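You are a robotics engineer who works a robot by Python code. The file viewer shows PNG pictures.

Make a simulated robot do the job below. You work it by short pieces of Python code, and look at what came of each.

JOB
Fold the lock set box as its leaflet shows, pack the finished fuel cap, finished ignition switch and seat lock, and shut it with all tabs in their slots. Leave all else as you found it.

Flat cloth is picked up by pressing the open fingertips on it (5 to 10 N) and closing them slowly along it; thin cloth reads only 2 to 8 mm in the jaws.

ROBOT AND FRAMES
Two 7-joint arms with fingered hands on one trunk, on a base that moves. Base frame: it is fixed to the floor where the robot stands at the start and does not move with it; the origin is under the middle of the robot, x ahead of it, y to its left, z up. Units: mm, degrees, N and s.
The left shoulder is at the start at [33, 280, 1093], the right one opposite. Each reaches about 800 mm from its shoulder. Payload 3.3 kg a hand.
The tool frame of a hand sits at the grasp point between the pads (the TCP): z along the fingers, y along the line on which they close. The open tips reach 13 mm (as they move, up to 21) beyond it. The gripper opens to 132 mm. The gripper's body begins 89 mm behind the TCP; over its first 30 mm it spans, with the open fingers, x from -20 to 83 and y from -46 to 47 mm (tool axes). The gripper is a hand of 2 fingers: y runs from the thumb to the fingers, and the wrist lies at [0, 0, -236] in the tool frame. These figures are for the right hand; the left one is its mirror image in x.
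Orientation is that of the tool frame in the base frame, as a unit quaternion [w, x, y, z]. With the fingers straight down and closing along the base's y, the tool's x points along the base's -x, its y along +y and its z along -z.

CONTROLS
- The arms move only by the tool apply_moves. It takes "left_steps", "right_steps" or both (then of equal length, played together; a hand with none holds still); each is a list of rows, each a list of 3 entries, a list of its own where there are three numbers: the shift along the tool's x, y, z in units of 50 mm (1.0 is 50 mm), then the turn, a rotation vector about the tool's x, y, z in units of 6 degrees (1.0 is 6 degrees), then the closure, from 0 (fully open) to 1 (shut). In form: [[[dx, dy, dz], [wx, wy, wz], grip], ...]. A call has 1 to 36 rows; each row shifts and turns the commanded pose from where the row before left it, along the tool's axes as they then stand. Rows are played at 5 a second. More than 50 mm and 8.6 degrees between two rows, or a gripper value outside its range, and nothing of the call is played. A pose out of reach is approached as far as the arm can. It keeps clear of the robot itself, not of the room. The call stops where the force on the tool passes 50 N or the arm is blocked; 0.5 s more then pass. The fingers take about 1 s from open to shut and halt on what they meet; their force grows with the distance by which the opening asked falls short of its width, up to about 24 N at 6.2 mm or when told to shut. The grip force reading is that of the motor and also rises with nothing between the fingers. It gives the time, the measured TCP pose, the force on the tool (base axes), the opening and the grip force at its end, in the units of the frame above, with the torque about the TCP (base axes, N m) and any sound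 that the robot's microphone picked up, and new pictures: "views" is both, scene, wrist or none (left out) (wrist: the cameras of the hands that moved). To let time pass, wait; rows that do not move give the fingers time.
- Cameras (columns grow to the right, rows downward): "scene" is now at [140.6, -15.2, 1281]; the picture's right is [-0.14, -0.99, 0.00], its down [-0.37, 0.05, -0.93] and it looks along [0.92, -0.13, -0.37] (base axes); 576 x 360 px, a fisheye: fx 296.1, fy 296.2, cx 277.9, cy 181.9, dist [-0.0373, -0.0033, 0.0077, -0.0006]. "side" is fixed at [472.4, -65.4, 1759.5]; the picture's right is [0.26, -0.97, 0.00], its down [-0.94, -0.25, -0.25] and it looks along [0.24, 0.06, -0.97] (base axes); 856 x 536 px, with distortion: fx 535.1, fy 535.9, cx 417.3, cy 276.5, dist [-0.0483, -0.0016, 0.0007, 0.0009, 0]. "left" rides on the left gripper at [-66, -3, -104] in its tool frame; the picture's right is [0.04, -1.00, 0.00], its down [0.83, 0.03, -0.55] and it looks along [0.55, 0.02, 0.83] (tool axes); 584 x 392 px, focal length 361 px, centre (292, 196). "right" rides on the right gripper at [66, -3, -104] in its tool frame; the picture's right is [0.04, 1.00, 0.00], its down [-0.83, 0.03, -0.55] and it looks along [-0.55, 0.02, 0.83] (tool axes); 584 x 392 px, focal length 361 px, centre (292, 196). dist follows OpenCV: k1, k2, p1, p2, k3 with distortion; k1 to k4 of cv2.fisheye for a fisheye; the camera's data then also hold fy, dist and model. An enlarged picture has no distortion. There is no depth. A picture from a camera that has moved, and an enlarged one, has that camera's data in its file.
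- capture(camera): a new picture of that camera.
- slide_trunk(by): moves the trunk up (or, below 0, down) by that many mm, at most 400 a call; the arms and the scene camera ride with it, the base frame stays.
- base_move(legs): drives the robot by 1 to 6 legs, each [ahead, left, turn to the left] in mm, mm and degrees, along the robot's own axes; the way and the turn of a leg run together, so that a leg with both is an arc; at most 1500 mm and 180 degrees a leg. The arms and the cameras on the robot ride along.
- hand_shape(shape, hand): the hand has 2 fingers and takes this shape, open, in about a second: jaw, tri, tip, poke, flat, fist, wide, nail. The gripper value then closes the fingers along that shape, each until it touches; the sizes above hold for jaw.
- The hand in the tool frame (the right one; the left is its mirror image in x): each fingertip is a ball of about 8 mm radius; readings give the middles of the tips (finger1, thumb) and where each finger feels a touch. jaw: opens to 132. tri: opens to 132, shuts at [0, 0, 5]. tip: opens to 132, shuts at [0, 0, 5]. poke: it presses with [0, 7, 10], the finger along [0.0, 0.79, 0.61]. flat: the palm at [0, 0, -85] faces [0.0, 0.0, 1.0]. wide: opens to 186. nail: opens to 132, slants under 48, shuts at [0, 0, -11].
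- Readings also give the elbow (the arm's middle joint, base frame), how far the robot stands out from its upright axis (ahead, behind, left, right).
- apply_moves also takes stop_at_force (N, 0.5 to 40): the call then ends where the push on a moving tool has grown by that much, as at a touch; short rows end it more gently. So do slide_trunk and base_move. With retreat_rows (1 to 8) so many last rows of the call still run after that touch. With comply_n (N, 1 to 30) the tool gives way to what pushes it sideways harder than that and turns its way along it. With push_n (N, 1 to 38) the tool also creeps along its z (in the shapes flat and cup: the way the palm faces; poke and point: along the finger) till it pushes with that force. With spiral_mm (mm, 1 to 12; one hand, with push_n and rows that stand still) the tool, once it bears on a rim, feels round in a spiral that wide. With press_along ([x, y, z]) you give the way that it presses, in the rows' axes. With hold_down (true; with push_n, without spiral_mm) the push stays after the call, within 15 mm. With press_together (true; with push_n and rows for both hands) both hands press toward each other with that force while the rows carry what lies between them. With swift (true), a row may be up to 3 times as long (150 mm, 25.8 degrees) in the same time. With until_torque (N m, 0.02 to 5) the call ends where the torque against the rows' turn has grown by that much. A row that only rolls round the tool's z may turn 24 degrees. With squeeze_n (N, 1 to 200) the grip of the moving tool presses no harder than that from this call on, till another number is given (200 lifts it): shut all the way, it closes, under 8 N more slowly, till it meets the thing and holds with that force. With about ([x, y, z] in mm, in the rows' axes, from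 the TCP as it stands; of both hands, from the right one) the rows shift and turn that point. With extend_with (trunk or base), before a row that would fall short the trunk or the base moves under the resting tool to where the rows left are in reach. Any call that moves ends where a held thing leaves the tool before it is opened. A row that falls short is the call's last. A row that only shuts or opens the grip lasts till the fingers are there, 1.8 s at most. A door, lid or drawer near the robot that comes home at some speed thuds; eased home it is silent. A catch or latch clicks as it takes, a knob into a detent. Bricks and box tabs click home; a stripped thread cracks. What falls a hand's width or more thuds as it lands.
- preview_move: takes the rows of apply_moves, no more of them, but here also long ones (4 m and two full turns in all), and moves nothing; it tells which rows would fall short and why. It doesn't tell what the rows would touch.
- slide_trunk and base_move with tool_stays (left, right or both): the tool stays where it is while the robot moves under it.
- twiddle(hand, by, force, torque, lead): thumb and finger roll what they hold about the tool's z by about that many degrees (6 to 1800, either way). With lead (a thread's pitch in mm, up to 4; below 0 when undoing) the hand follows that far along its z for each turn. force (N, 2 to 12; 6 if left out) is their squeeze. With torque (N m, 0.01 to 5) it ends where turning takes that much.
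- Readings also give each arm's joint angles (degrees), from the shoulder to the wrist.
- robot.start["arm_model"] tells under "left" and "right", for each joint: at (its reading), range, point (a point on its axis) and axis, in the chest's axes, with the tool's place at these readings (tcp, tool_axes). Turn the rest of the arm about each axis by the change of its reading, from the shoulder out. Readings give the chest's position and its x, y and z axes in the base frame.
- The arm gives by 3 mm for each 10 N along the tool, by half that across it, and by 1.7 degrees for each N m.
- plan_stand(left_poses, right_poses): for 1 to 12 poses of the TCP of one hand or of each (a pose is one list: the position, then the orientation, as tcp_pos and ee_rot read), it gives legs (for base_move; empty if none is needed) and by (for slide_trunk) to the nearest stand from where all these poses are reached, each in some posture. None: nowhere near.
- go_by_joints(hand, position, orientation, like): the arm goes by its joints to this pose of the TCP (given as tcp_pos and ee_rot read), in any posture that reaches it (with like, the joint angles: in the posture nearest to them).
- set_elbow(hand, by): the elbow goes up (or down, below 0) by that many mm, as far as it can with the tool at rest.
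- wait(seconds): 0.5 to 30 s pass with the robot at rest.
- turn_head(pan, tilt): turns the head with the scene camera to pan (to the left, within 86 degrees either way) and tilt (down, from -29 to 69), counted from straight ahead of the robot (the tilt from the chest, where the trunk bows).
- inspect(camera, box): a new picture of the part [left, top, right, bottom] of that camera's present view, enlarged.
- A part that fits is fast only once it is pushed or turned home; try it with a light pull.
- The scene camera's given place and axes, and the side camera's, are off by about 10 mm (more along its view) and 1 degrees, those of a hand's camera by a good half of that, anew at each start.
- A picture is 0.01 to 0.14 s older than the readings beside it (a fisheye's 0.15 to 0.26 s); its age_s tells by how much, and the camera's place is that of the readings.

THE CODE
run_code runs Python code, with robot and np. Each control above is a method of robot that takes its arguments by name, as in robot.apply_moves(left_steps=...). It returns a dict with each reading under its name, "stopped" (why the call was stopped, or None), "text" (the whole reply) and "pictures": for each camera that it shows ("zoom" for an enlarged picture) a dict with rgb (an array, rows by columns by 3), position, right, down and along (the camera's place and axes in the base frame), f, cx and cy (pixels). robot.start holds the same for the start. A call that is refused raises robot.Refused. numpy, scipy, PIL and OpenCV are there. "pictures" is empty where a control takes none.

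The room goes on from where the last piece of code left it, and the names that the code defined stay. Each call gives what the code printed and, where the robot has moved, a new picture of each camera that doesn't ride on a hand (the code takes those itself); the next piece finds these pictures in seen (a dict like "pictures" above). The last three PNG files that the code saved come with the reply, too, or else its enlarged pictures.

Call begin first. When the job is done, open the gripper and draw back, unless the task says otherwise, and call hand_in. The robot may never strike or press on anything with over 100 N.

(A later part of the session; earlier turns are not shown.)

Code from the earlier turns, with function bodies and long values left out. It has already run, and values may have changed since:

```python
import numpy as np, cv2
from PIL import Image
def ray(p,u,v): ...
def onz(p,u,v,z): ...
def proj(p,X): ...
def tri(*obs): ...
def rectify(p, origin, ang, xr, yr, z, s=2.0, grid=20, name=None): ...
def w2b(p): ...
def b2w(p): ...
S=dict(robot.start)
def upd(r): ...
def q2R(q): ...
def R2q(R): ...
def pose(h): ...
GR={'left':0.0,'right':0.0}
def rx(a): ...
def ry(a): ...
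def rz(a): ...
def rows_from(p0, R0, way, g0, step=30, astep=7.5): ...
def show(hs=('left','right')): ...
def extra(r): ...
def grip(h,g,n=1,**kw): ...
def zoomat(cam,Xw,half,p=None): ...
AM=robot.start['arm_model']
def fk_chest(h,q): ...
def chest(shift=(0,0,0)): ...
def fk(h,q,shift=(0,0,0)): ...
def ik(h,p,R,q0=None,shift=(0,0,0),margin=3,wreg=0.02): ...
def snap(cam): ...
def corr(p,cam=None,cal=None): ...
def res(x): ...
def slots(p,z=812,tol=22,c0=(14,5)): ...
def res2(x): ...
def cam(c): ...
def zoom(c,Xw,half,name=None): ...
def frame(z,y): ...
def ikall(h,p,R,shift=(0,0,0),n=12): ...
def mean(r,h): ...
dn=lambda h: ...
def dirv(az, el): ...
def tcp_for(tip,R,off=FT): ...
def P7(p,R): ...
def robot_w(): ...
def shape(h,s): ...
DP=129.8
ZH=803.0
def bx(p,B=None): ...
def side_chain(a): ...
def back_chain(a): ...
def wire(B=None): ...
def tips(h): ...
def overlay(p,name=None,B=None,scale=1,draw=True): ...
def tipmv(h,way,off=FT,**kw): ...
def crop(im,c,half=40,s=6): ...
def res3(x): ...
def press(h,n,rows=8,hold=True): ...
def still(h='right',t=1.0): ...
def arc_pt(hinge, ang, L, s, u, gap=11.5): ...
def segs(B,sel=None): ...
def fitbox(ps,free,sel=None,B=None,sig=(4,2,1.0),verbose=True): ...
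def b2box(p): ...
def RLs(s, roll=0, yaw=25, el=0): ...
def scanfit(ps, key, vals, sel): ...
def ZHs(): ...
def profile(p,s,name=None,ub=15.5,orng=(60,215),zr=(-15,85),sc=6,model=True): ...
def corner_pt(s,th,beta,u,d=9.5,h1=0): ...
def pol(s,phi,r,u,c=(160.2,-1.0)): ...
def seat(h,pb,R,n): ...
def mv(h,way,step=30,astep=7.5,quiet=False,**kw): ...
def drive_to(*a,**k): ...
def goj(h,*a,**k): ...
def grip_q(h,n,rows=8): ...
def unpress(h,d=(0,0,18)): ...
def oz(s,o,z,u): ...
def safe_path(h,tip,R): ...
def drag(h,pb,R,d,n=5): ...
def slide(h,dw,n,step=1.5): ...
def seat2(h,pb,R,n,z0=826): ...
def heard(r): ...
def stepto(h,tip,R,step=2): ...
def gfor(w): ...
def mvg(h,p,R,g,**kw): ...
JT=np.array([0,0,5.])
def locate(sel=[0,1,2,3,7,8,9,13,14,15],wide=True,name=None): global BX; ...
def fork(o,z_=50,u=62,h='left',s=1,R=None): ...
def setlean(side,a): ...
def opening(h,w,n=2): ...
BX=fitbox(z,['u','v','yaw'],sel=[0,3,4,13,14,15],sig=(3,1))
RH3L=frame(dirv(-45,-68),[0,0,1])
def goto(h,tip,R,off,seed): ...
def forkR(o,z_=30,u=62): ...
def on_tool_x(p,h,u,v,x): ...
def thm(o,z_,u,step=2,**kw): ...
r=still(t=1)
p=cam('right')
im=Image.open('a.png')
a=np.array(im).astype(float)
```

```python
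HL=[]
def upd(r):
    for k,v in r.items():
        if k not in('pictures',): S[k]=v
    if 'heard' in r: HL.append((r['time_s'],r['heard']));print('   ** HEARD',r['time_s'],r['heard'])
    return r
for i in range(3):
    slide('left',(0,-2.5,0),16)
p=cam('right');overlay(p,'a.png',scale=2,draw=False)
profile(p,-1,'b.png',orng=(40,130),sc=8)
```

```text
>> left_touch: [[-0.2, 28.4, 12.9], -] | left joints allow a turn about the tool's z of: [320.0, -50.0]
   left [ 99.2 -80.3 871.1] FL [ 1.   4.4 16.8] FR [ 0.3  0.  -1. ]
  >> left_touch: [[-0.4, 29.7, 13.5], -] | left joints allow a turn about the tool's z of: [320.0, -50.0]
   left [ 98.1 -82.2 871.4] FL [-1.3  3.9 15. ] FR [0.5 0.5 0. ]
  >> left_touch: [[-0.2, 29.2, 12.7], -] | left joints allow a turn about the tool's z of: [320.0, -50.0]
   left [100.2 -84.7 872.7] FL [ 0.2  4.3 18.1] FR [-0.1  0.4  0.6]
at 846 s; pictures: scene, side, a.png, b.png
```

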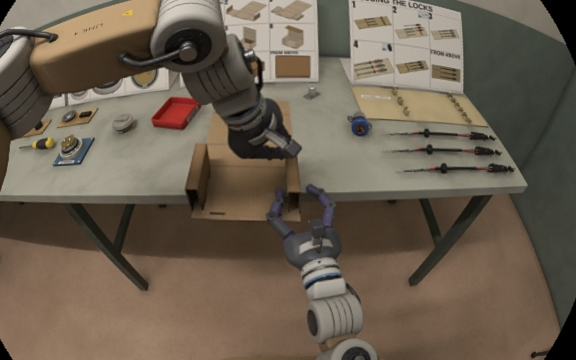

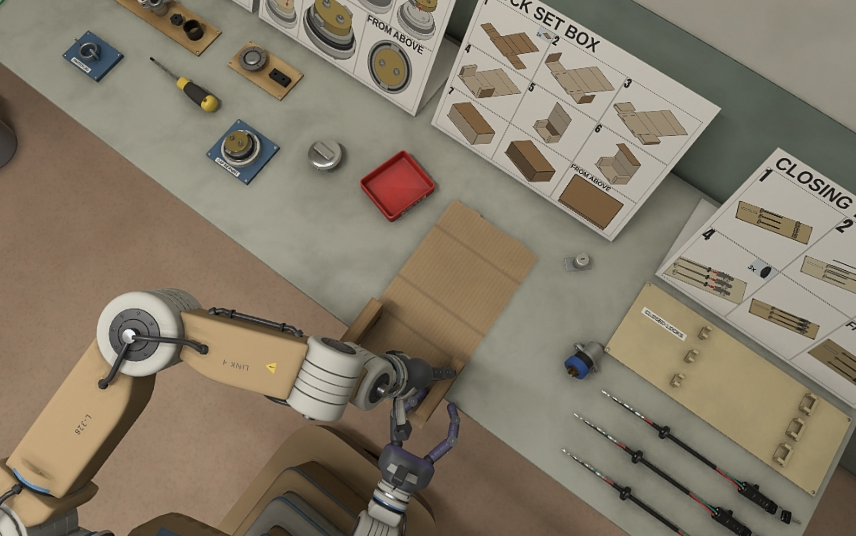

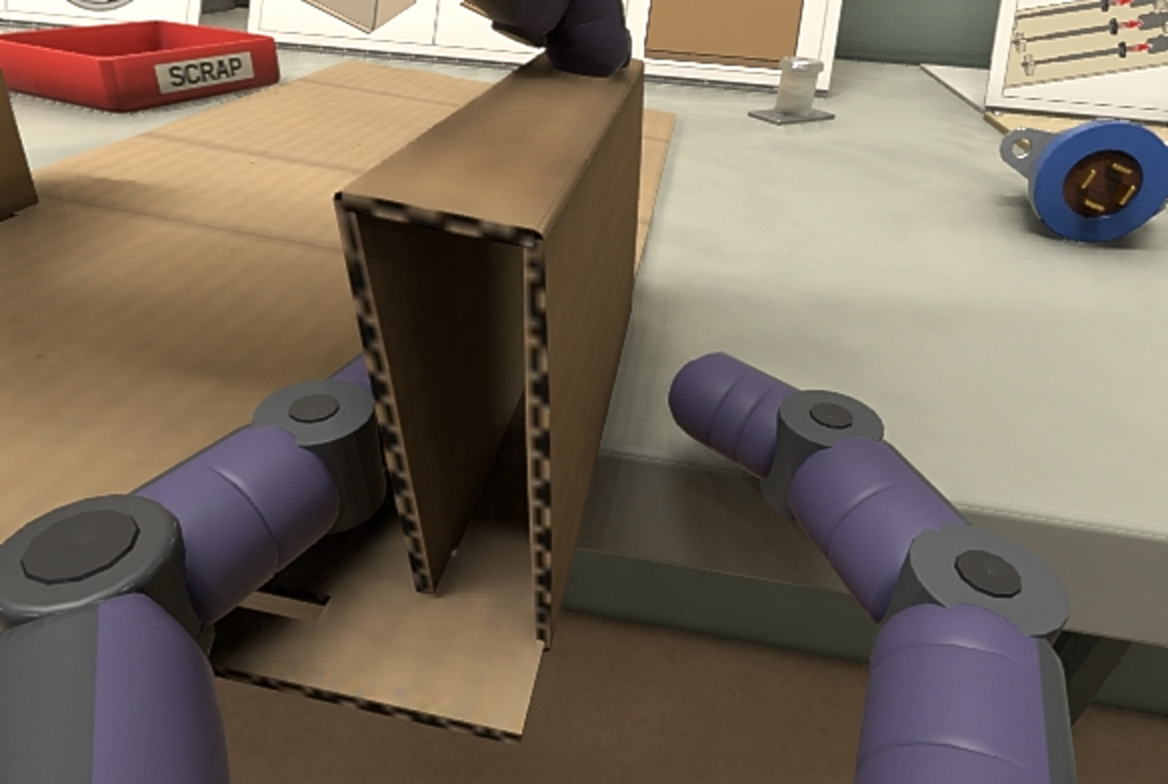

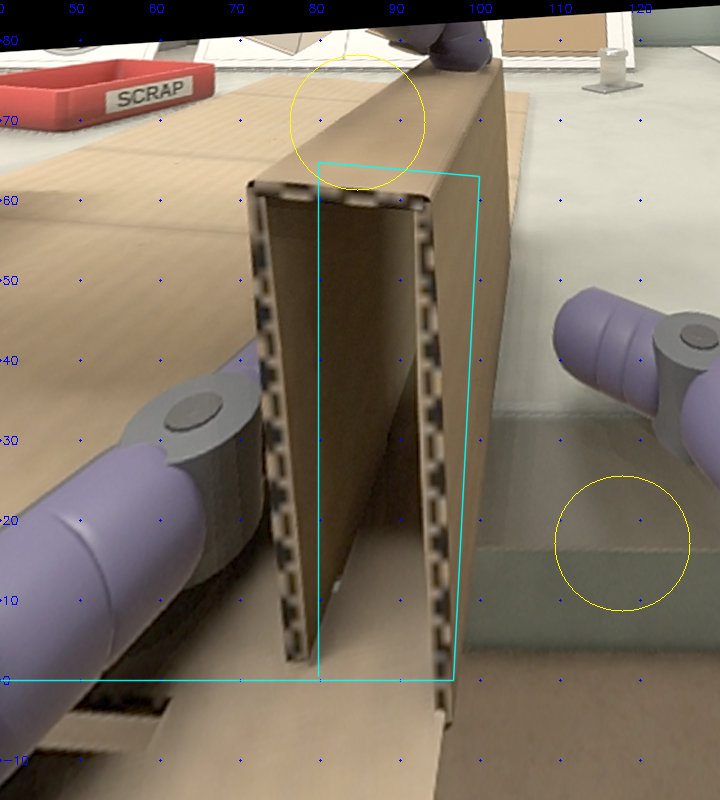

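```python
slide('left',(0,4.5,0),10)
unpress('left',(0,0,18))
forkR(89,18,50)
tipmv('left',[(bx([108,-15,ZH+88]),RH3L)],quiet=True,step=15)
z=locate(sel=[0,13,14,15],wide=False,name='b.png')
seat2('left',(112,-21),RH3L,18)
p=cam('right');overlay(p,'a.png',scale=2,draw=False)
```

```text
>> left joints allow a turn about the tool's z of: [320.0, -50.0]
   left [ 99.4 -83.1 871.6] FL [-0.8  3.9  7.6] FR [0.  0.2 0. ]
89 [array([  55. , -115.9,   16.8]), array([ 45.3, -61.9,  16.4])] [-0.4 -0.2 -0.2] [] []
fit {'u': -77.2, 'v': -6.2, 'yaw': 1.3, 'R': [87, 88, 95], 'L': [90, 90, 90], 'B': [0, 0, 0]}
   hover [112.9 -22.5 812.4]
   seated [112.4 -21.9 808.5] [ 0.7 -0.9 19. ]
at 855 s; pictures: scene, side, b.png, a.png
```

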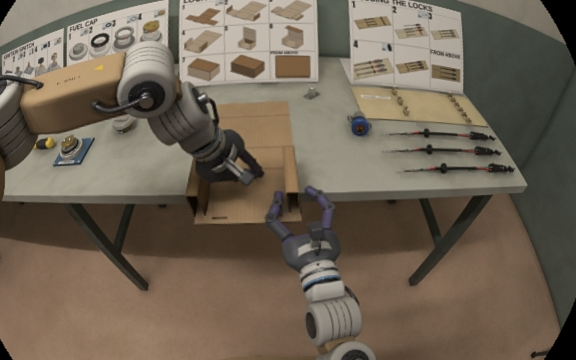

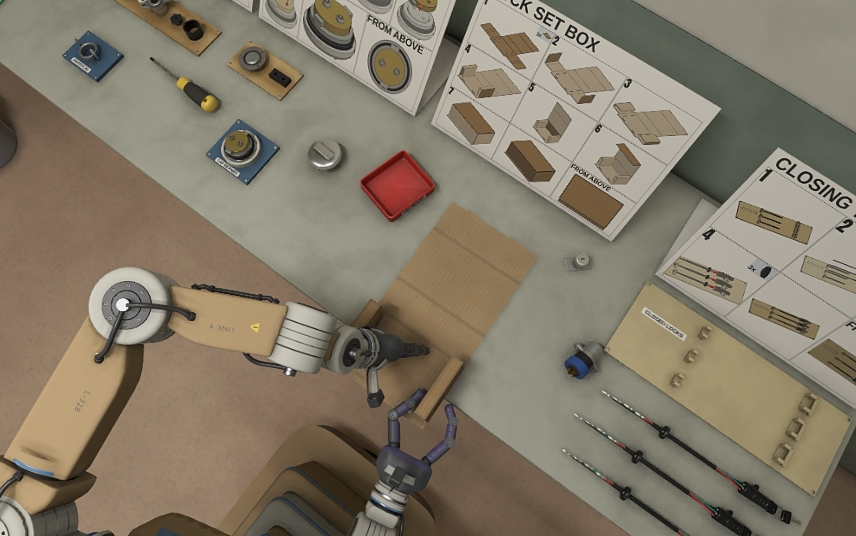

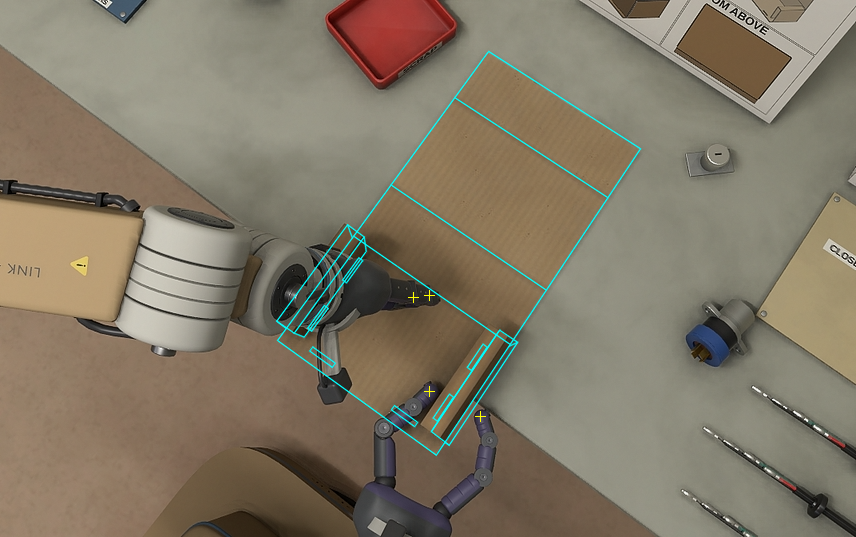

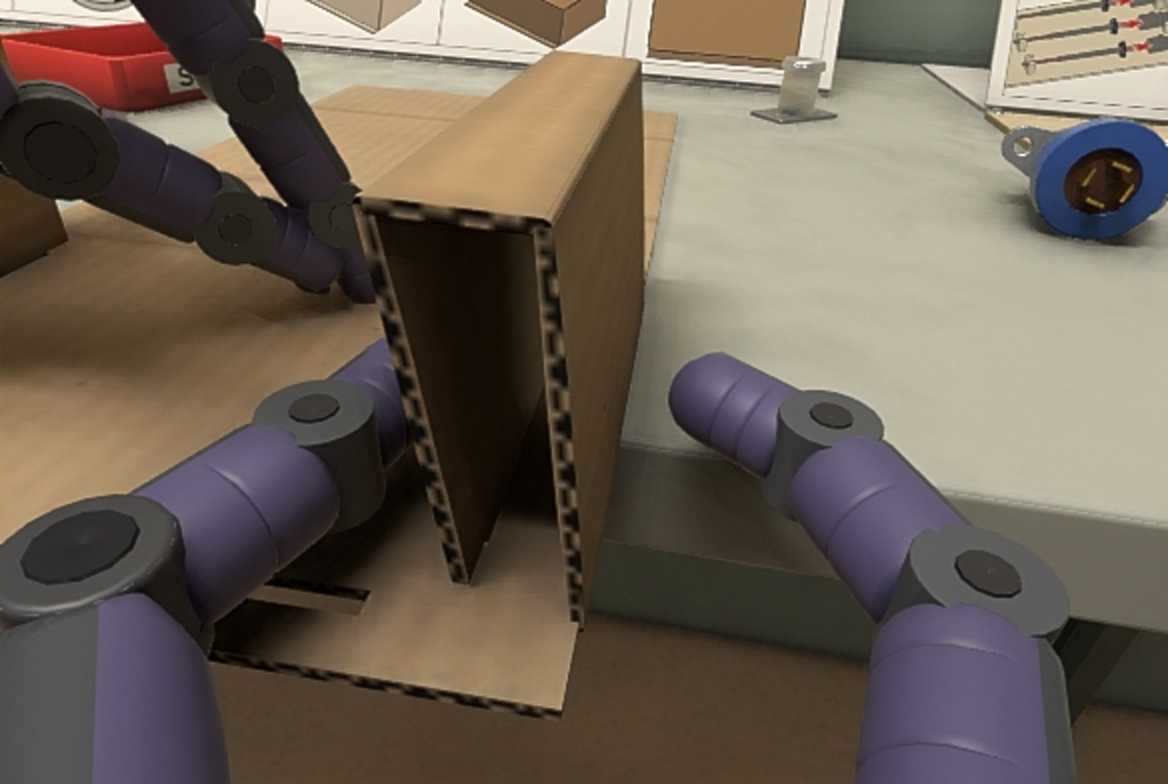

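```python
RFR=frame(dirv(13+BX['yaw'],0),dirv(13+BX['yaw']-90,0))
forkR(85,20,50);tipmv('right',[(oz(-1,85,55,50),RFR)],off=JT,quiet=True,step=8)
for o in (88,90,92,94,96):
    f=forkR(o,55,50)
p=cam('right');overlay(p,'a.png',scale=2,draw=False)
z=zoom('side',oz(-1,86,27,60),60);overlay(z,'b.png',B={**BX,'R':[90,90,90]})
```

```text
85 [array([  56.6, -111.6,   19.7]), array([ 43.9, -58.2,  19.5])] [ 0.1  0.1 -0.1] [] []
88 [array([  57. , -113.3,   54. ]), array([ 44.2, -59.9,  53.5])] [0.1 0.3 0.2] [] []
90 [array([  57.5, -114.9,   56.4]), array([ 44.5, -60.5,  57.3])] [ 0.2  1.6 -0.9] [] []
   ** HEARD 862.0 click, click
92 [array([  57.2, -119.2,   56.5]), array([ 44.6, -66.8,  56.3])] [0.1 0.9 0.3] [] ['heard: click, click']
94 [array([  57.4, -119.8,   54. ]), array([ 43.9, -65.3,  54.6])] [-0.2  1.8  1. ] [] []
96 [array([  56.6, -122.4,   54.7]), array([ 43.8, -68.7,  55.1])] [0.9 1.6 0.6] [] []
at 864 s; pictures: scene, side, a.png, b.png
```

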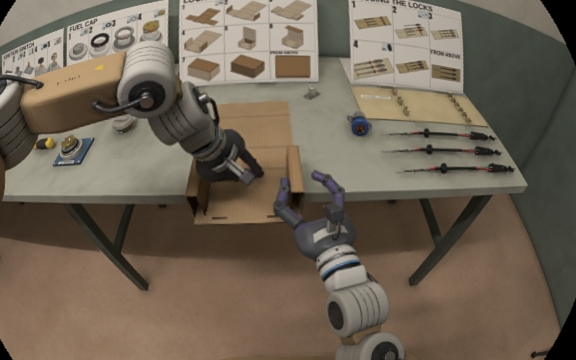

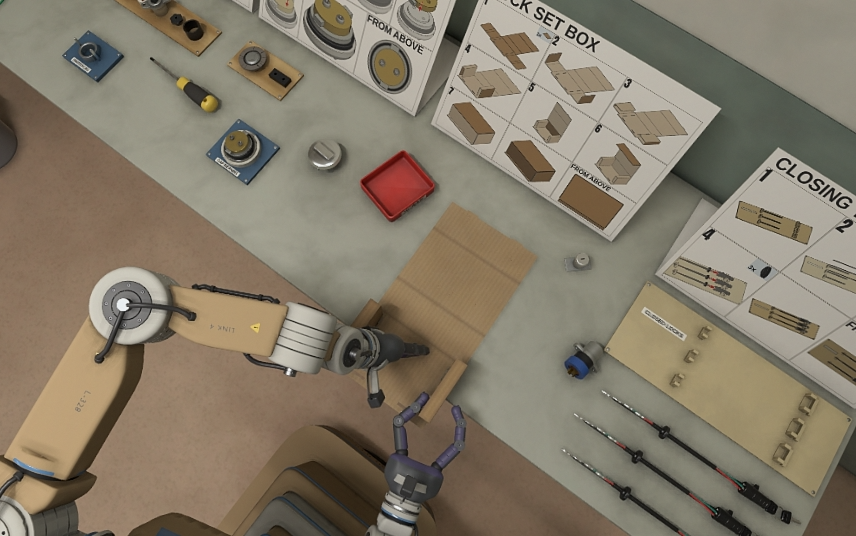

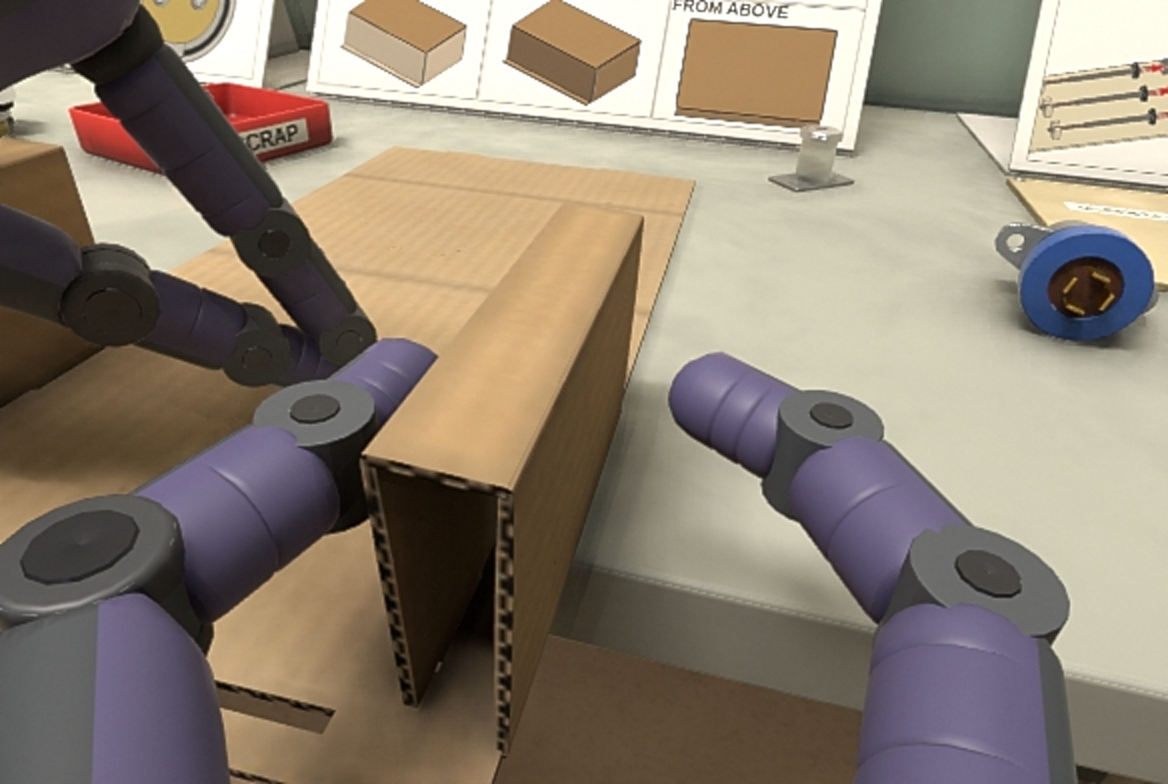

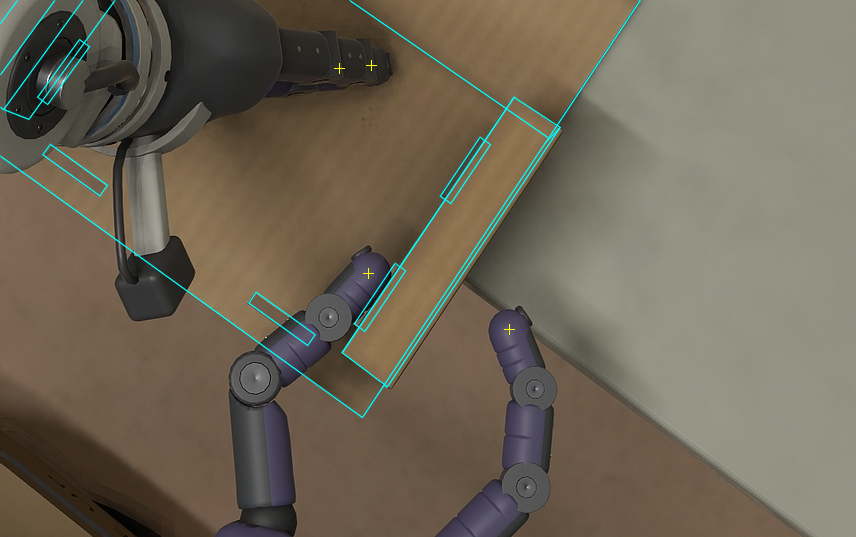

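```python
forkR(91,55,50)
tipmv('right',[(oz(-1,91,30,50),RFR)],off=JT,quiet=True,step=8)
unpress('left',(0,0,20))
tipmv('left',[(bx([108,-15,ZH+88]),RH3L),(oz(-1,86,88,102),RH3L)],quiet=True,step=15)
z=locate(sel=[0,13,14,15],wide=False)
for zz in (78,75,73,71,69,67,65,63):
    r=stepto('left',oz(-1,86,zz,102),RH3L)
    if S['left_force'][2]>11: break
still(t=1)
p=cam('right');overlay(p,'a.png',scale=2,draw=False)
profile(p,-1,'b.png',orng=(40,130),sc=8)
```

```text
91 [array([  55.7, -117.7,   54.4]), array([ 43.1, -63.9,  54.8])] [-0.3 -0.3  0. ] [] []
fit {'u': -77.2, 'v': -5.7, 'yaw': 1.3, 'R': [87, 88, 95], 'L': [90, 90, 90], 'B': [0, 0, 0]}
   [103.6 -87.9  78.5] F [ 0.7 -0.1  0.2] []
   [101.5 -87.8  74.2] F [-0.3 -1.8 -0.4] []
   [101.8 -87.3  72.3] F [0.9 0.5 0.1] []
   [102.2 -87.3  69.6] F [-0.1 -0.8  0.4] []
   ** HEARD 874.9 click, click
   [102.2 -86.8  70.4] F [0.7 0.4 1.2] ['heard: click, click']
   [103.1 -88.1  70.5] F [-0.2  0.6  4.5] []
   [103.6 -88.   69.3] F [-0.8  1.2  5.8] []
   [103.4 -88.1  69. ] F [0.5 1.3 9.5] []
    left meanF [0.15, 0.92, 9.0] tip [ 28.2 -91.2 872. ] [[-0.1, 30.9, 11.6], None]
    right meanF [0.13, 0.06, 0.22] tip [ -17.7 -121.3  832.3]
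at 877 s; pictures: scene, side, a.png, b.png
```

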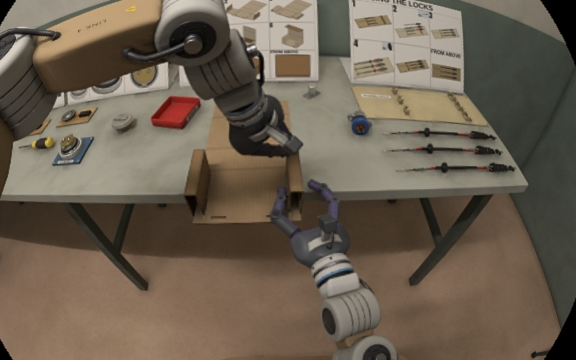

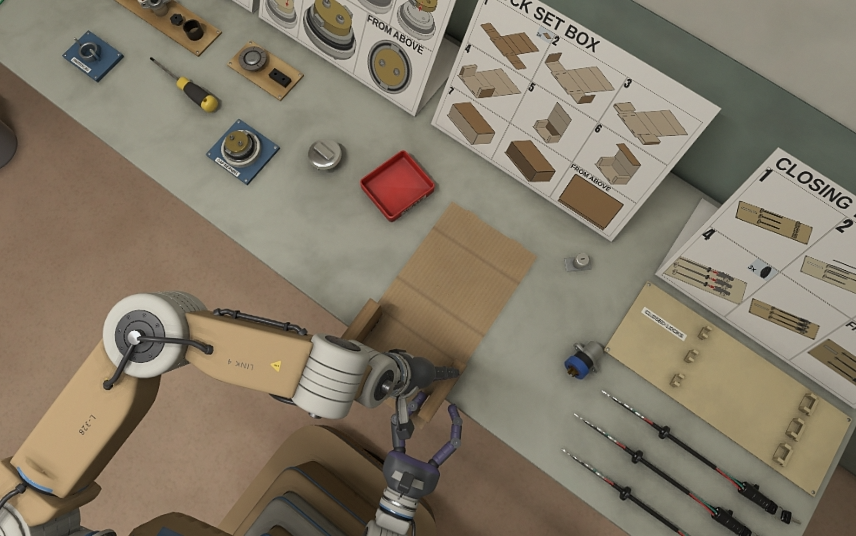

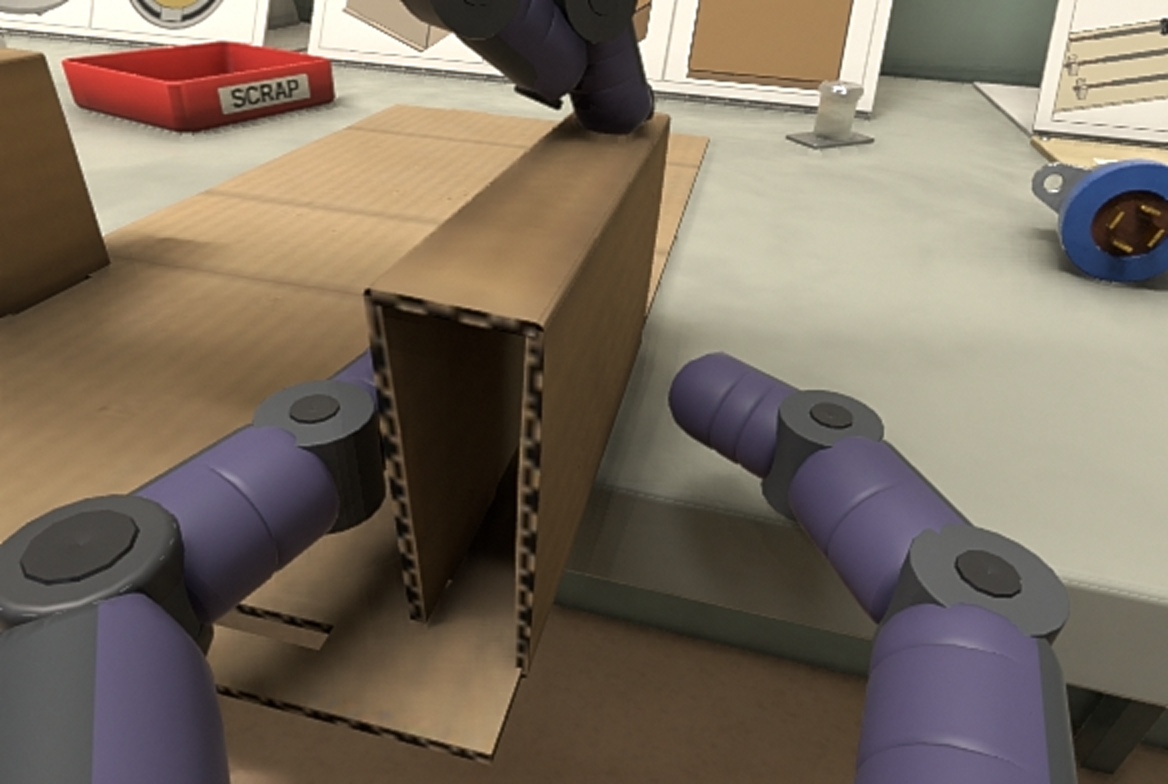

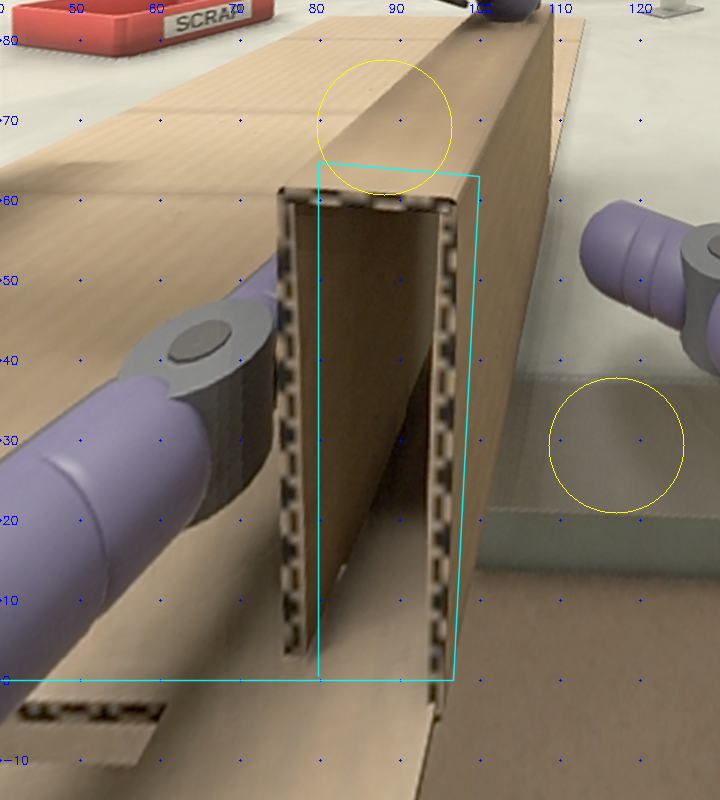

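```python
unpress('left',(0,0,22))
tipmv('left',[(bx([100,-10,ZH+100]),RH3L)],quiet=True,step=15)
tipmv('right',[(oz(-1,90,30,-35),RFR)],off=JT,quiet=True,step=10)
BX['R']=[90,90,90]
z=locate(sel=[0,13,14,15],wide=False,name='c.png')
p=cam('right');overlay(p,'a.png',scale=2,draw=False)
z=zoom('scene',bx([40,0,830]),70,'b.png')
print(np.array(AM['right']['range']).tolist(), S['chest position'], S['stands out'], S['trunk travel left (down, up)'], robot_w())
show()
```

```text
fit {'u': -78.1, 'v': -4.4, 'yaw': 1.0, 'R': [90, 90, 90], 'L': [90, 90, 90], 'B': [0, 0, 0]}
[[-66.0, 170.0], [-23.0, 147.0], [-147.0, 147.0], [2.0, 144.0], [-84.0, 84.0], [-115.0, 115.0], [-172.0, 172.0]] [109.8, 101.1, 1095.6] [522.0, 287.0, 405.0, 346.0] [-377.0, 384.0] (np.float64(-489.5025707806123), np.float64(-63.649612718159695), -1.1000000000000014)
left p [ -3.5  13.6 905.8] z [0.27, -0.26, -0.92] y [0.65, -0.65, 0.38] F [-1.4  1.4 -0.1] M [-0.01, 0.02, -0.02] w 0.2 gf 0.1 tips [[0.4, 34.5, 16.5], [-0.4, 23.8, 0.9]] q [112.1, 18.3, -95.6, 92.5, -70.4, 5.4, 123.4]
right p [-115.9  -96.   830.8] z [0.97, 0.24, -0.0] y [0.24, -0.97, 0.0] F [-0.4 -0.4 -0.2] M [-0.02, 0.0, 0.01] w 40.1 gf 0.1 tips [[0.0, 26.7, 5.4], [0.2, -28.5, 5.2]] q [-12.3, 3.6, -59.9, 115.6, 43.2, -2.2, 71.5]
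at 882 s; pictures: scene, side, c.png, a.png, b.png
```

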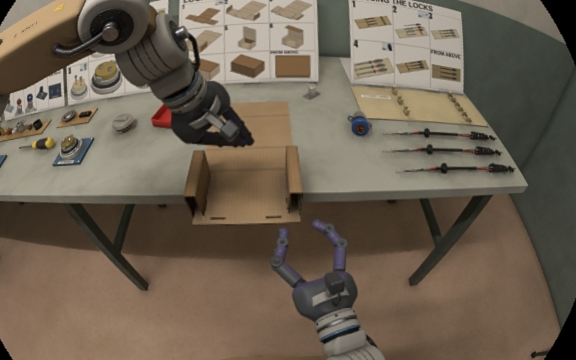

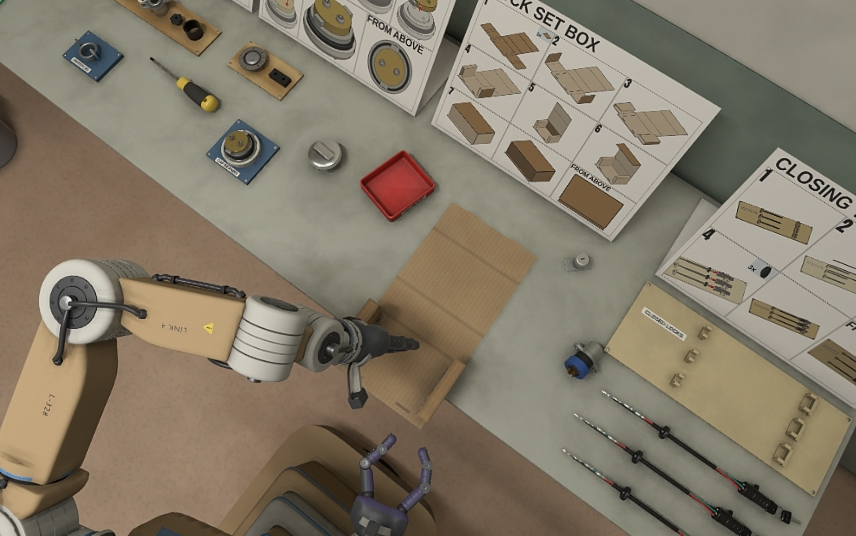

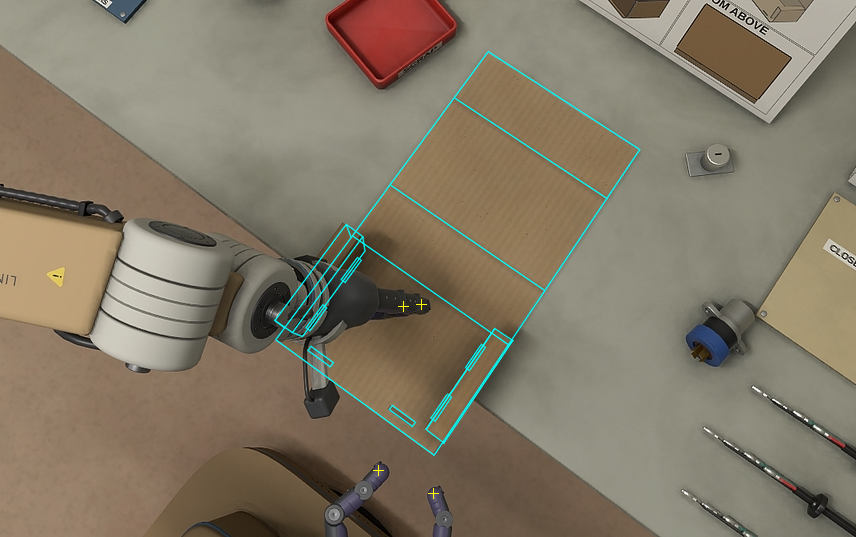

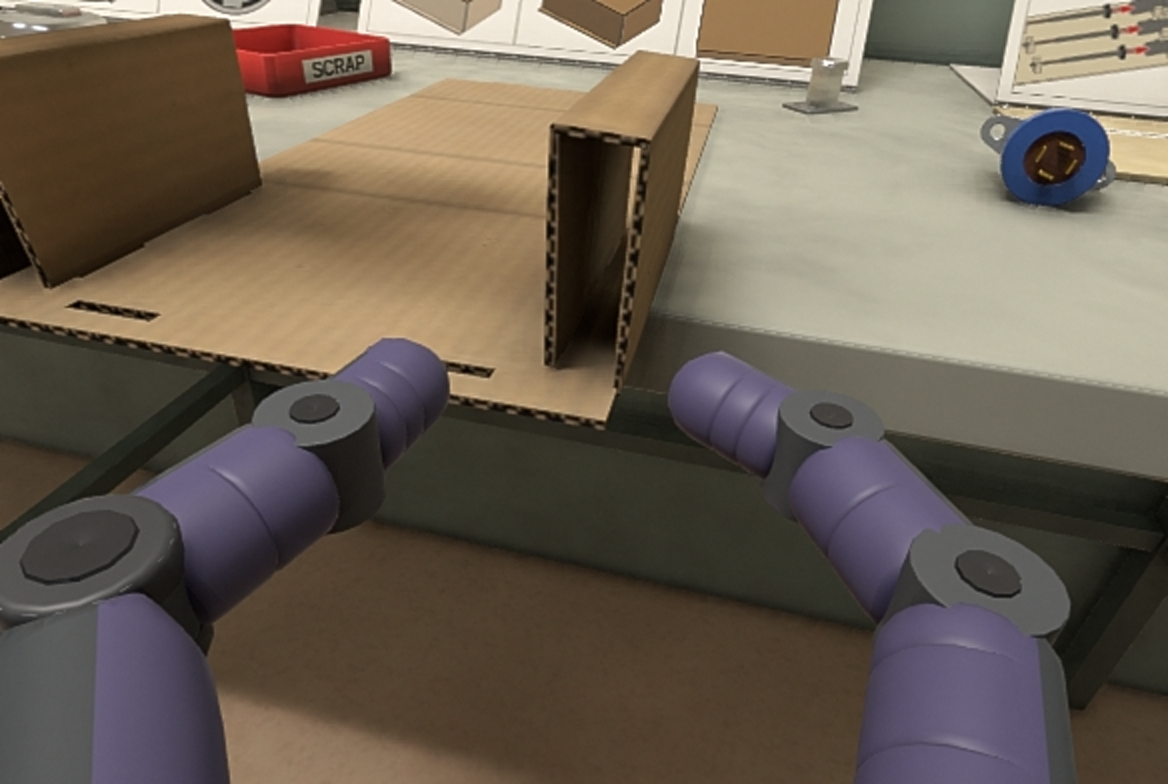

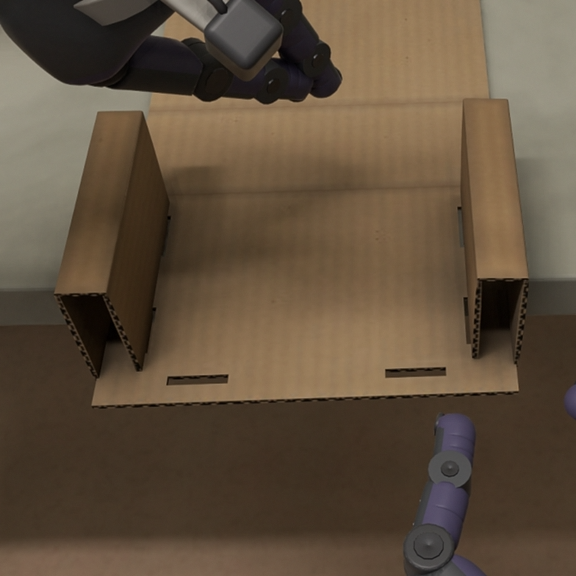

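```python
FI=np.array([0,28.5,5.4]);TH=np.array([0,-28.5,5.4])
def RS(az,el,roll):
    R=frame(dirv(az+BX['yaw'],el),dirv(az+BX['yaw']-90,0));return R@rz(roll)
def bk(beta,r,v=-78,gap=9.75):
    b=np.radians(beta);return bx([DP+r*np.cos(b)+gap*np.sin(b),v,ZH-1.25+r*np.sin(b)-gap*np.cos(b)])
print(DP)
for az in (55,70,85):
    q=S['right_joint angles']
    print('az',az)
    for beta,r,el in ((15,58,-28),(30,70,-25),(60,90,-20),(90,100,-15)):
        R=RS(az,el,90-beta);q,e,a=ik('right',tcp_for(bk(beta,r),R,FI),R,q);print('  ',beta,np.round(q),e,a,np.round(fk('right',q)[2]) if 0 else '')
    for roll,uu,zz in ((100,130,195),(50,115,190),(0,100,170),(-30,95,150)):
        R=RS(az,-5,roll);q,e,a=ik('right',bx([uu,-78,ZH+zz]),R,q);print('   flap',roll,np.round(q),e,a)
```

```text
129.8
az 55
   15 [ 47. -11.   8.  59. -59. -46. 169.] 0.0 0.0 
   30 [ 47.  -9.   5.  62. -61. -42. 159.] 0.0 0.0 
   60 [ 44.  -5.  -1.  76. -65. -37. 143.] 0.0 0.0 
   90 [ 34.  -1.  -5.  95. -66. -33. 123.] 0.0 0.0 
   flap 100 [ 73. -20.  85.  36. -81. -83. 166.] 46.6 16.6
   flap 50 [ 75. -20.  98.  34. -81. -94. 110.] 49.3 19.8
   flap 0 [  74.  -20.  109.   33.  -81. -102.   53.] 51.1 22.0
   flap -30 [  71.  -20.  111.   33.  -81. -102.   19.] 50.2 21.9
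az 70
   15 [ 67.  -5.  16.  18. -63. -40. 147.] 0.0 0.0 
   30 [ 67.  -4.  15.  21. -67. -37. 137.] 0.0 0.0 
   60 [ 58.  -5.  13.  45. -80. -35. 126.] 0.0 0.0 
   90 [ 46.   1.   0.  73. -81. -20. 117.] 0.0 0.0 
   flap 100 [ 76.  -1.  50.   5. -81. -51. 169.] 21.6 10.3
   flap 50 [ 75.  -2.  59.   5. -81. -60. 117.] 27.2 12.3
   flap 0 [ 71.  -3.  68.   5. -81. -67.  62.] 30.8 13.9
   flap -30 [ 68.  -3.  68.   5. -81. -67.  29.] 30.6 13.9
az 85
   15 [ 75. -13.  62.  12.   0. -78.  66.] 4.3 1.9 
   30 [ 77. -12.  65.  12.  -0. -80.  51.] 3.1 1.4 
   60 [ 72. -20.  74.  34. -32. -96.  48.] 0.0 0.0 
   90 [  73.  -19.  100.   32.  -81. -112.   54.] 2.2 0.6 
   flap 100 [  81.  -17.  109.   27.  -81. -112.  160.] 0.5 0.2
   flap 50 [  79.  -16.  108.   22.  -81. -112.  110.] 6.6 2.5
   flap 0 [  76.  -14.  108.   19.  -81. -112.   59.] 10.7 4.4
   flap -30 [  74.  -14.  108.   19.  -81. -112.   26.] 10.8 4.4
at 882 s; pictures: none, as the robot has not moved
```

```python
for az in (60,75,90):
  for el in (0,-15):
    out=[]
    for roll,uu,zz in ((100,130,195),(0,100,170),(-100,130,195),(-170,100,170)):
        R=RS(az,el,roll);s=ikall('right',bx([uu,-78,ZH+zz]),R,n=8)
        out.append((roll,round(s[0][0]),np.round(s[0][1]).astype(int).tolist()) if s else (roll,None))
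    print(az,el);[print('    ',o) for o in out]
```

```text
60 0
     (100, 48, [50, 25, -39, 95, -33, -1, -116])
     (0, 34, [36, 13, -17, 100, -50, -9, 132])
     (-100, 48, [57, 31, -53, 96, -20, 2, 51])
     (-170, 42, [44, 28, -40, 102, -29, -2, -27])
60 -15
     (100, 46, [86, 36, -83, 98, -18, -1, -85])
     (0, 20, [51, 20, -27, 102, -58, -17, 152])
     (-100, 47, [73, 32, -60, 97, -34, -4, 66])
     (-170, 40, [65, 34, -57, 104, -35, -9, -7])
75 0
     (100, 56, [80, 33, -88, 79, 1, 31, -92])
     (0, 9, [47, 7, -6, 75, -75, 2, 120])
     (-100, 54, [72, 31, -70, 78, -17, 30, 57])
     (-170, 57, [66, 34, -69, 87, -15, 26, -15])
75 -15
     (100, 52, [83, 30, -72, 79, -32, 24, -100])
     (0, 19, [60, 20, -31, 82, -65, 5, 140])
     (-100, 48, [81, 30, -68, 78, -36, 23, 58])
     (-170, 55, [78, 35, -73, 89, -29, 19, -9])
90 0
     (100, 44, [82, 21, -86, 52, -8, 61, -96])
     (0, 31, [72, 20, -56, 54, -53, 48, 127])
     (-100, 44, [83, 21, -92, 52, 4, 61, 72])
     (-170, 50, [80, 27, -91, 65, 1, 54, -3])
90 -15
     (100, 43, [93, 20, -87, 52, -32, 55, -107])
     (0, 20, [87, 26, -82, 66, -33, 46, 152])
     (-100, 44, [94, 21, -93, 54, -23, 56, 60])
     (-170, 50, [88, 27, -85, 67, -29, 47, -16])
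at 882 s; pictures: none, as the robot has not moved
```

```python
RA=RS(70,-28,-90)
p0,R0=pose('right')
tA=bx([200,-135,800+18])
way=[(p0+[-10,-40,120],R0,GR['right']),(tcp_for(tA+[-30,-20,150],RA,TH),RA,GR['right'])]
r=robot.preview_move(right_steps=rows_from(p0,R0,way+[(tcp_for(tA,RA,TH),RA,GR['right'])],GR['right'])[:36]);print(r['text'][:400])
s=ikall('right',tcp_for(tA,RA,TH),RA);print([(round(m),np.round(q).astype(int).tolist()) for m,q in s[:3]])
mv('right',way)
```

```text
right hand would fall short: row 2, 3, 4, 5, 27 (row 2: the arm would meet the robot's body; short by 10.0 mm and 0.0 degrees; another posture of the arm reaches the last pose; with extend_with the robot looks for a place from which the rows are in reach)
right fingertips at the last pose, as now bent (base frame): [[657.0, -160.0, 870.0], [641.0, -180.0, 822.0]]
[(40, [86, 17, -105, 45, -13, 40, 74]), (39, [83, 16, -95, 42, -25, 39, 63]), (32, [81, 13, -82, 34, -41, 37, 48])]
  >> right hand out of reach, approached as far as the arm can: row 2 (row 2: the arm would meet the robot's body; short by 8.0 mm and 0.0 degrees) | right joints allow a turn about the tool's z of: [20.0, -240.0]
right p [-118.6 -111.3  872.5] z [0.97, 0.24, -0.01] y [0.24, -0.97, -0.0] F [-0.4  0.3 -0.4] M [-0.01, 0.01, 0.03] w 40.1 gf 0.0 tips [[0.0, 26.7, 5.4], [0.2, -28.5, 5.2]] q [-12.5, 4.2, -61.4, 125.6, 45.2, -8.5, 64.5]
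at 883 s; pictures: scene, side
```

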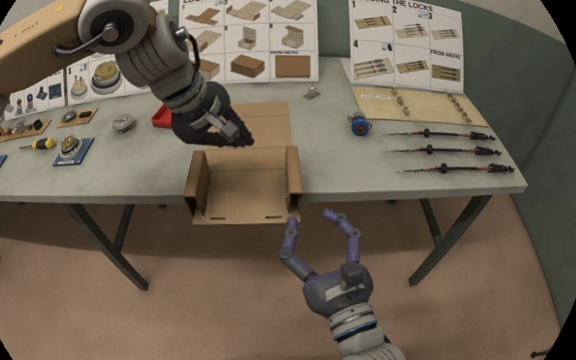

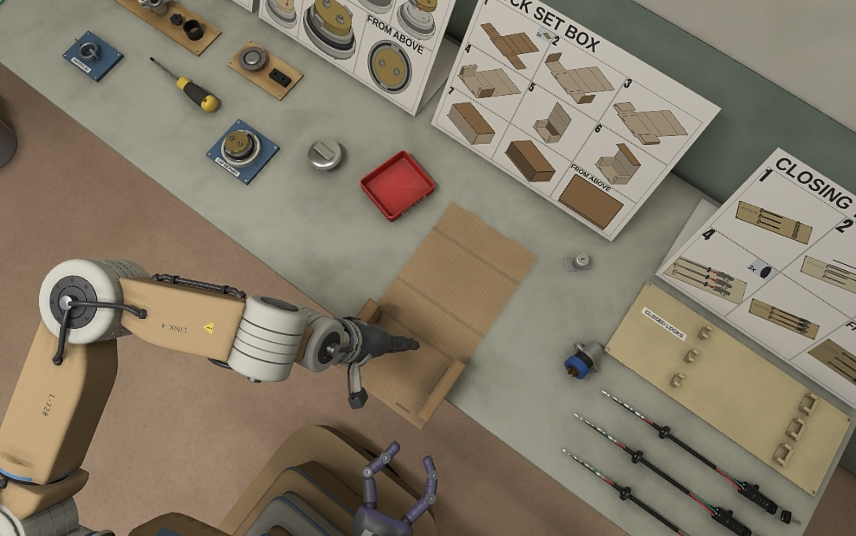

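```python
p0,R0=pose('right');g=GR['right']
way=[(np.array([-100,-190,880]),R0,g),(np.array([0,-190,960]),RS(25,-10,-15),g),(tcp_for(tA+[-30,-20,150],RA,TH),RA,g)]
r=robot.preview_move(right_steps=rows_from(p0,R0,way+[(tcp_for(tA,RA,TH),RA,g)],g)[:36]);print(r['text'][:400])
```

```text
right hand would fall short: row 4, 5, 6, 7, 8 (row 4: the arm would meet the robot's body; short by 25.0 mm and 4.0 degrees; another posture of the arm reaches the last pose; with extend_with the robot looks for a place from which the rows are in reach)
right fingertips at the last pose, as now bent (base frame): [[656.0, -158.0, 868.0], [640.0, -178.0, 820.0]]
at 883 s; pictures: scene, side
```

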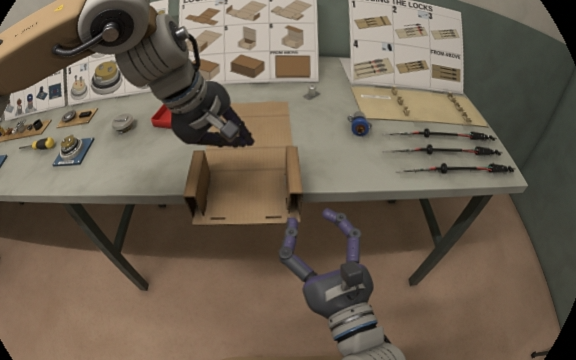

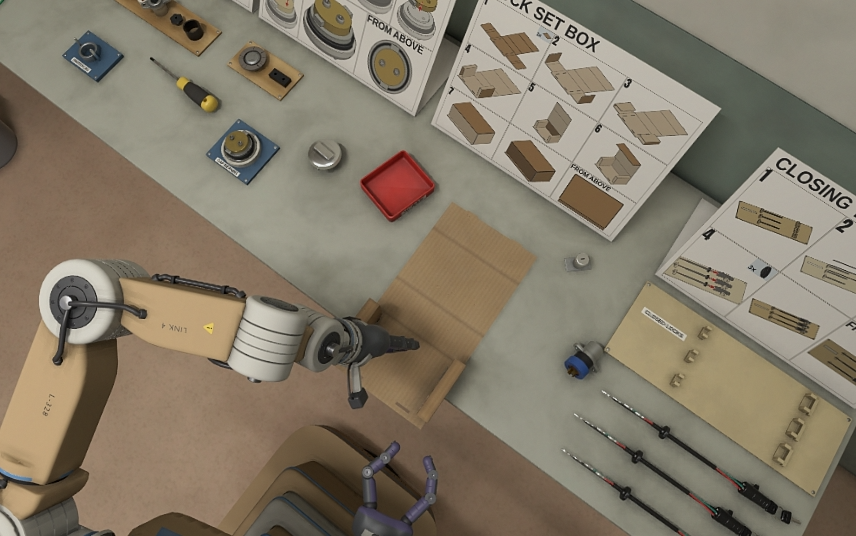

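```python
def pv(h,way,**kw):
    p0,R0=pose(h);rows=rows_from(p0,R0,way,GR[h],**kw)
    if len(rows)>36: rows=rows_from(p0,R0,way,GR[h],step=60,astep=15)
    r=robot.preview_move(**{h+'_steps':rows[:36]});t=r['text'].split('\n')[0];print(len(rows),t[:300]);return 'every row' in t
way=[(np.array([-110,-180,875]),R0,g),(np.array([40,-180,885]),RS(20,0,0),g),(np.array([70,-170,960]),RS(35,-15,-30),g),(tcp_for(tA+[-20,-20,130],RA,TH),RA,g)]
if pv('right',way): mv('right',way)
```

```text
26 every row is in reach
  >> right joints allow a turn about the tool's z of: [140.0, -290.0]
right p [ 107.4 -148.1  976.2] z [0.29, 0.83, -0.47] y [0.15, 0.45, 0.88] F [-0.2  0.8  0.5] M [0.02, 0.01, -0.02] w 40.2 gf 0.1 tips [[0.0, 26.7, 5.4], [0.2, -28.5, 5.2]] q [89.8, 26.2, -68.1, 59.7, -55.2, 24.2, 58.0]
at 889 s; pictures: scene, side
```

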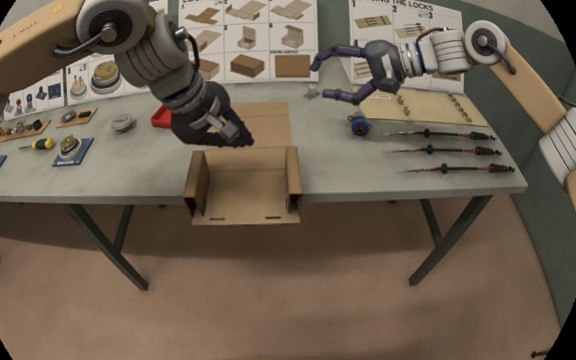

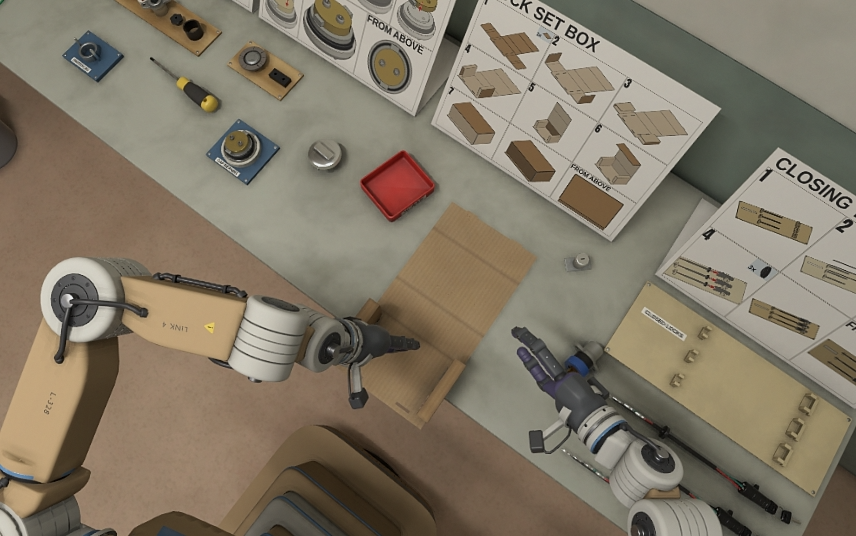

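```python
way=[(tcp_for(tA+[0,0,30],RA,TH),RA,g),(tcp_for(tA,RA,TH),RA,g)]
if pv('right',way): mv('right',way,step=15,stop_at_force=6)
print(tips('right'))
way=[(tcp_for(bx([30,-20,ZH+90]),RH3L),RH3L,0),(tcp_for(bx([30,-20,ZH+14]),RH3L),RH3L,0)]
if pv('left',way+[(tcp_for(bx([30,-20,ZH-5]),RH3L),RH3L,0)]): mv('left',way,step=15)
p=cam('right');overlay(p,'a.png',scale=2,draw=True)
```

```text
5 every row is in reach
  >> right joints allow a turn about the tool's z of: [140.0, -290.0]
right p [ 125.8 -126.1  847.7] z [0.29, 0.83, -0.47] y [0.16, 0.45, 0.88] F [-0.8  0.6  0.2] M [0.0, -0.01, 0.01] w 40.2 gf 0.1 tips [[0.0, 26.7, 5.4], [0.2, -28.5, 5.2]] q [79.9, 16.0, -76.1, 40.3, -44.4, 30.9, 46.5]
[array([ 131.7, -109.6,  868.6]), array([ 122.6, -134.4,  820.1])]
7 every row is in reach
  >> left joints allow a turn about the tool's z of: [320.0, -40.0]
left p [-72.6   1.6 821.3] z [0.27, -0.26, -0.93] y [0.66, -0.65, 0.37] F [ 0.3 -1.4 -0.3] M [-0.04, 0.01, 0.03] w 0.2 gf 0.0 tips [[0.4, 34.5, 16.5], [-0.4, 23.8, 0.9]] q [103.8, 19.0, -100.5, 111.9, -65.3, -10.5, 138.2]
at 898 s; pictures: scene, side, a.png
```

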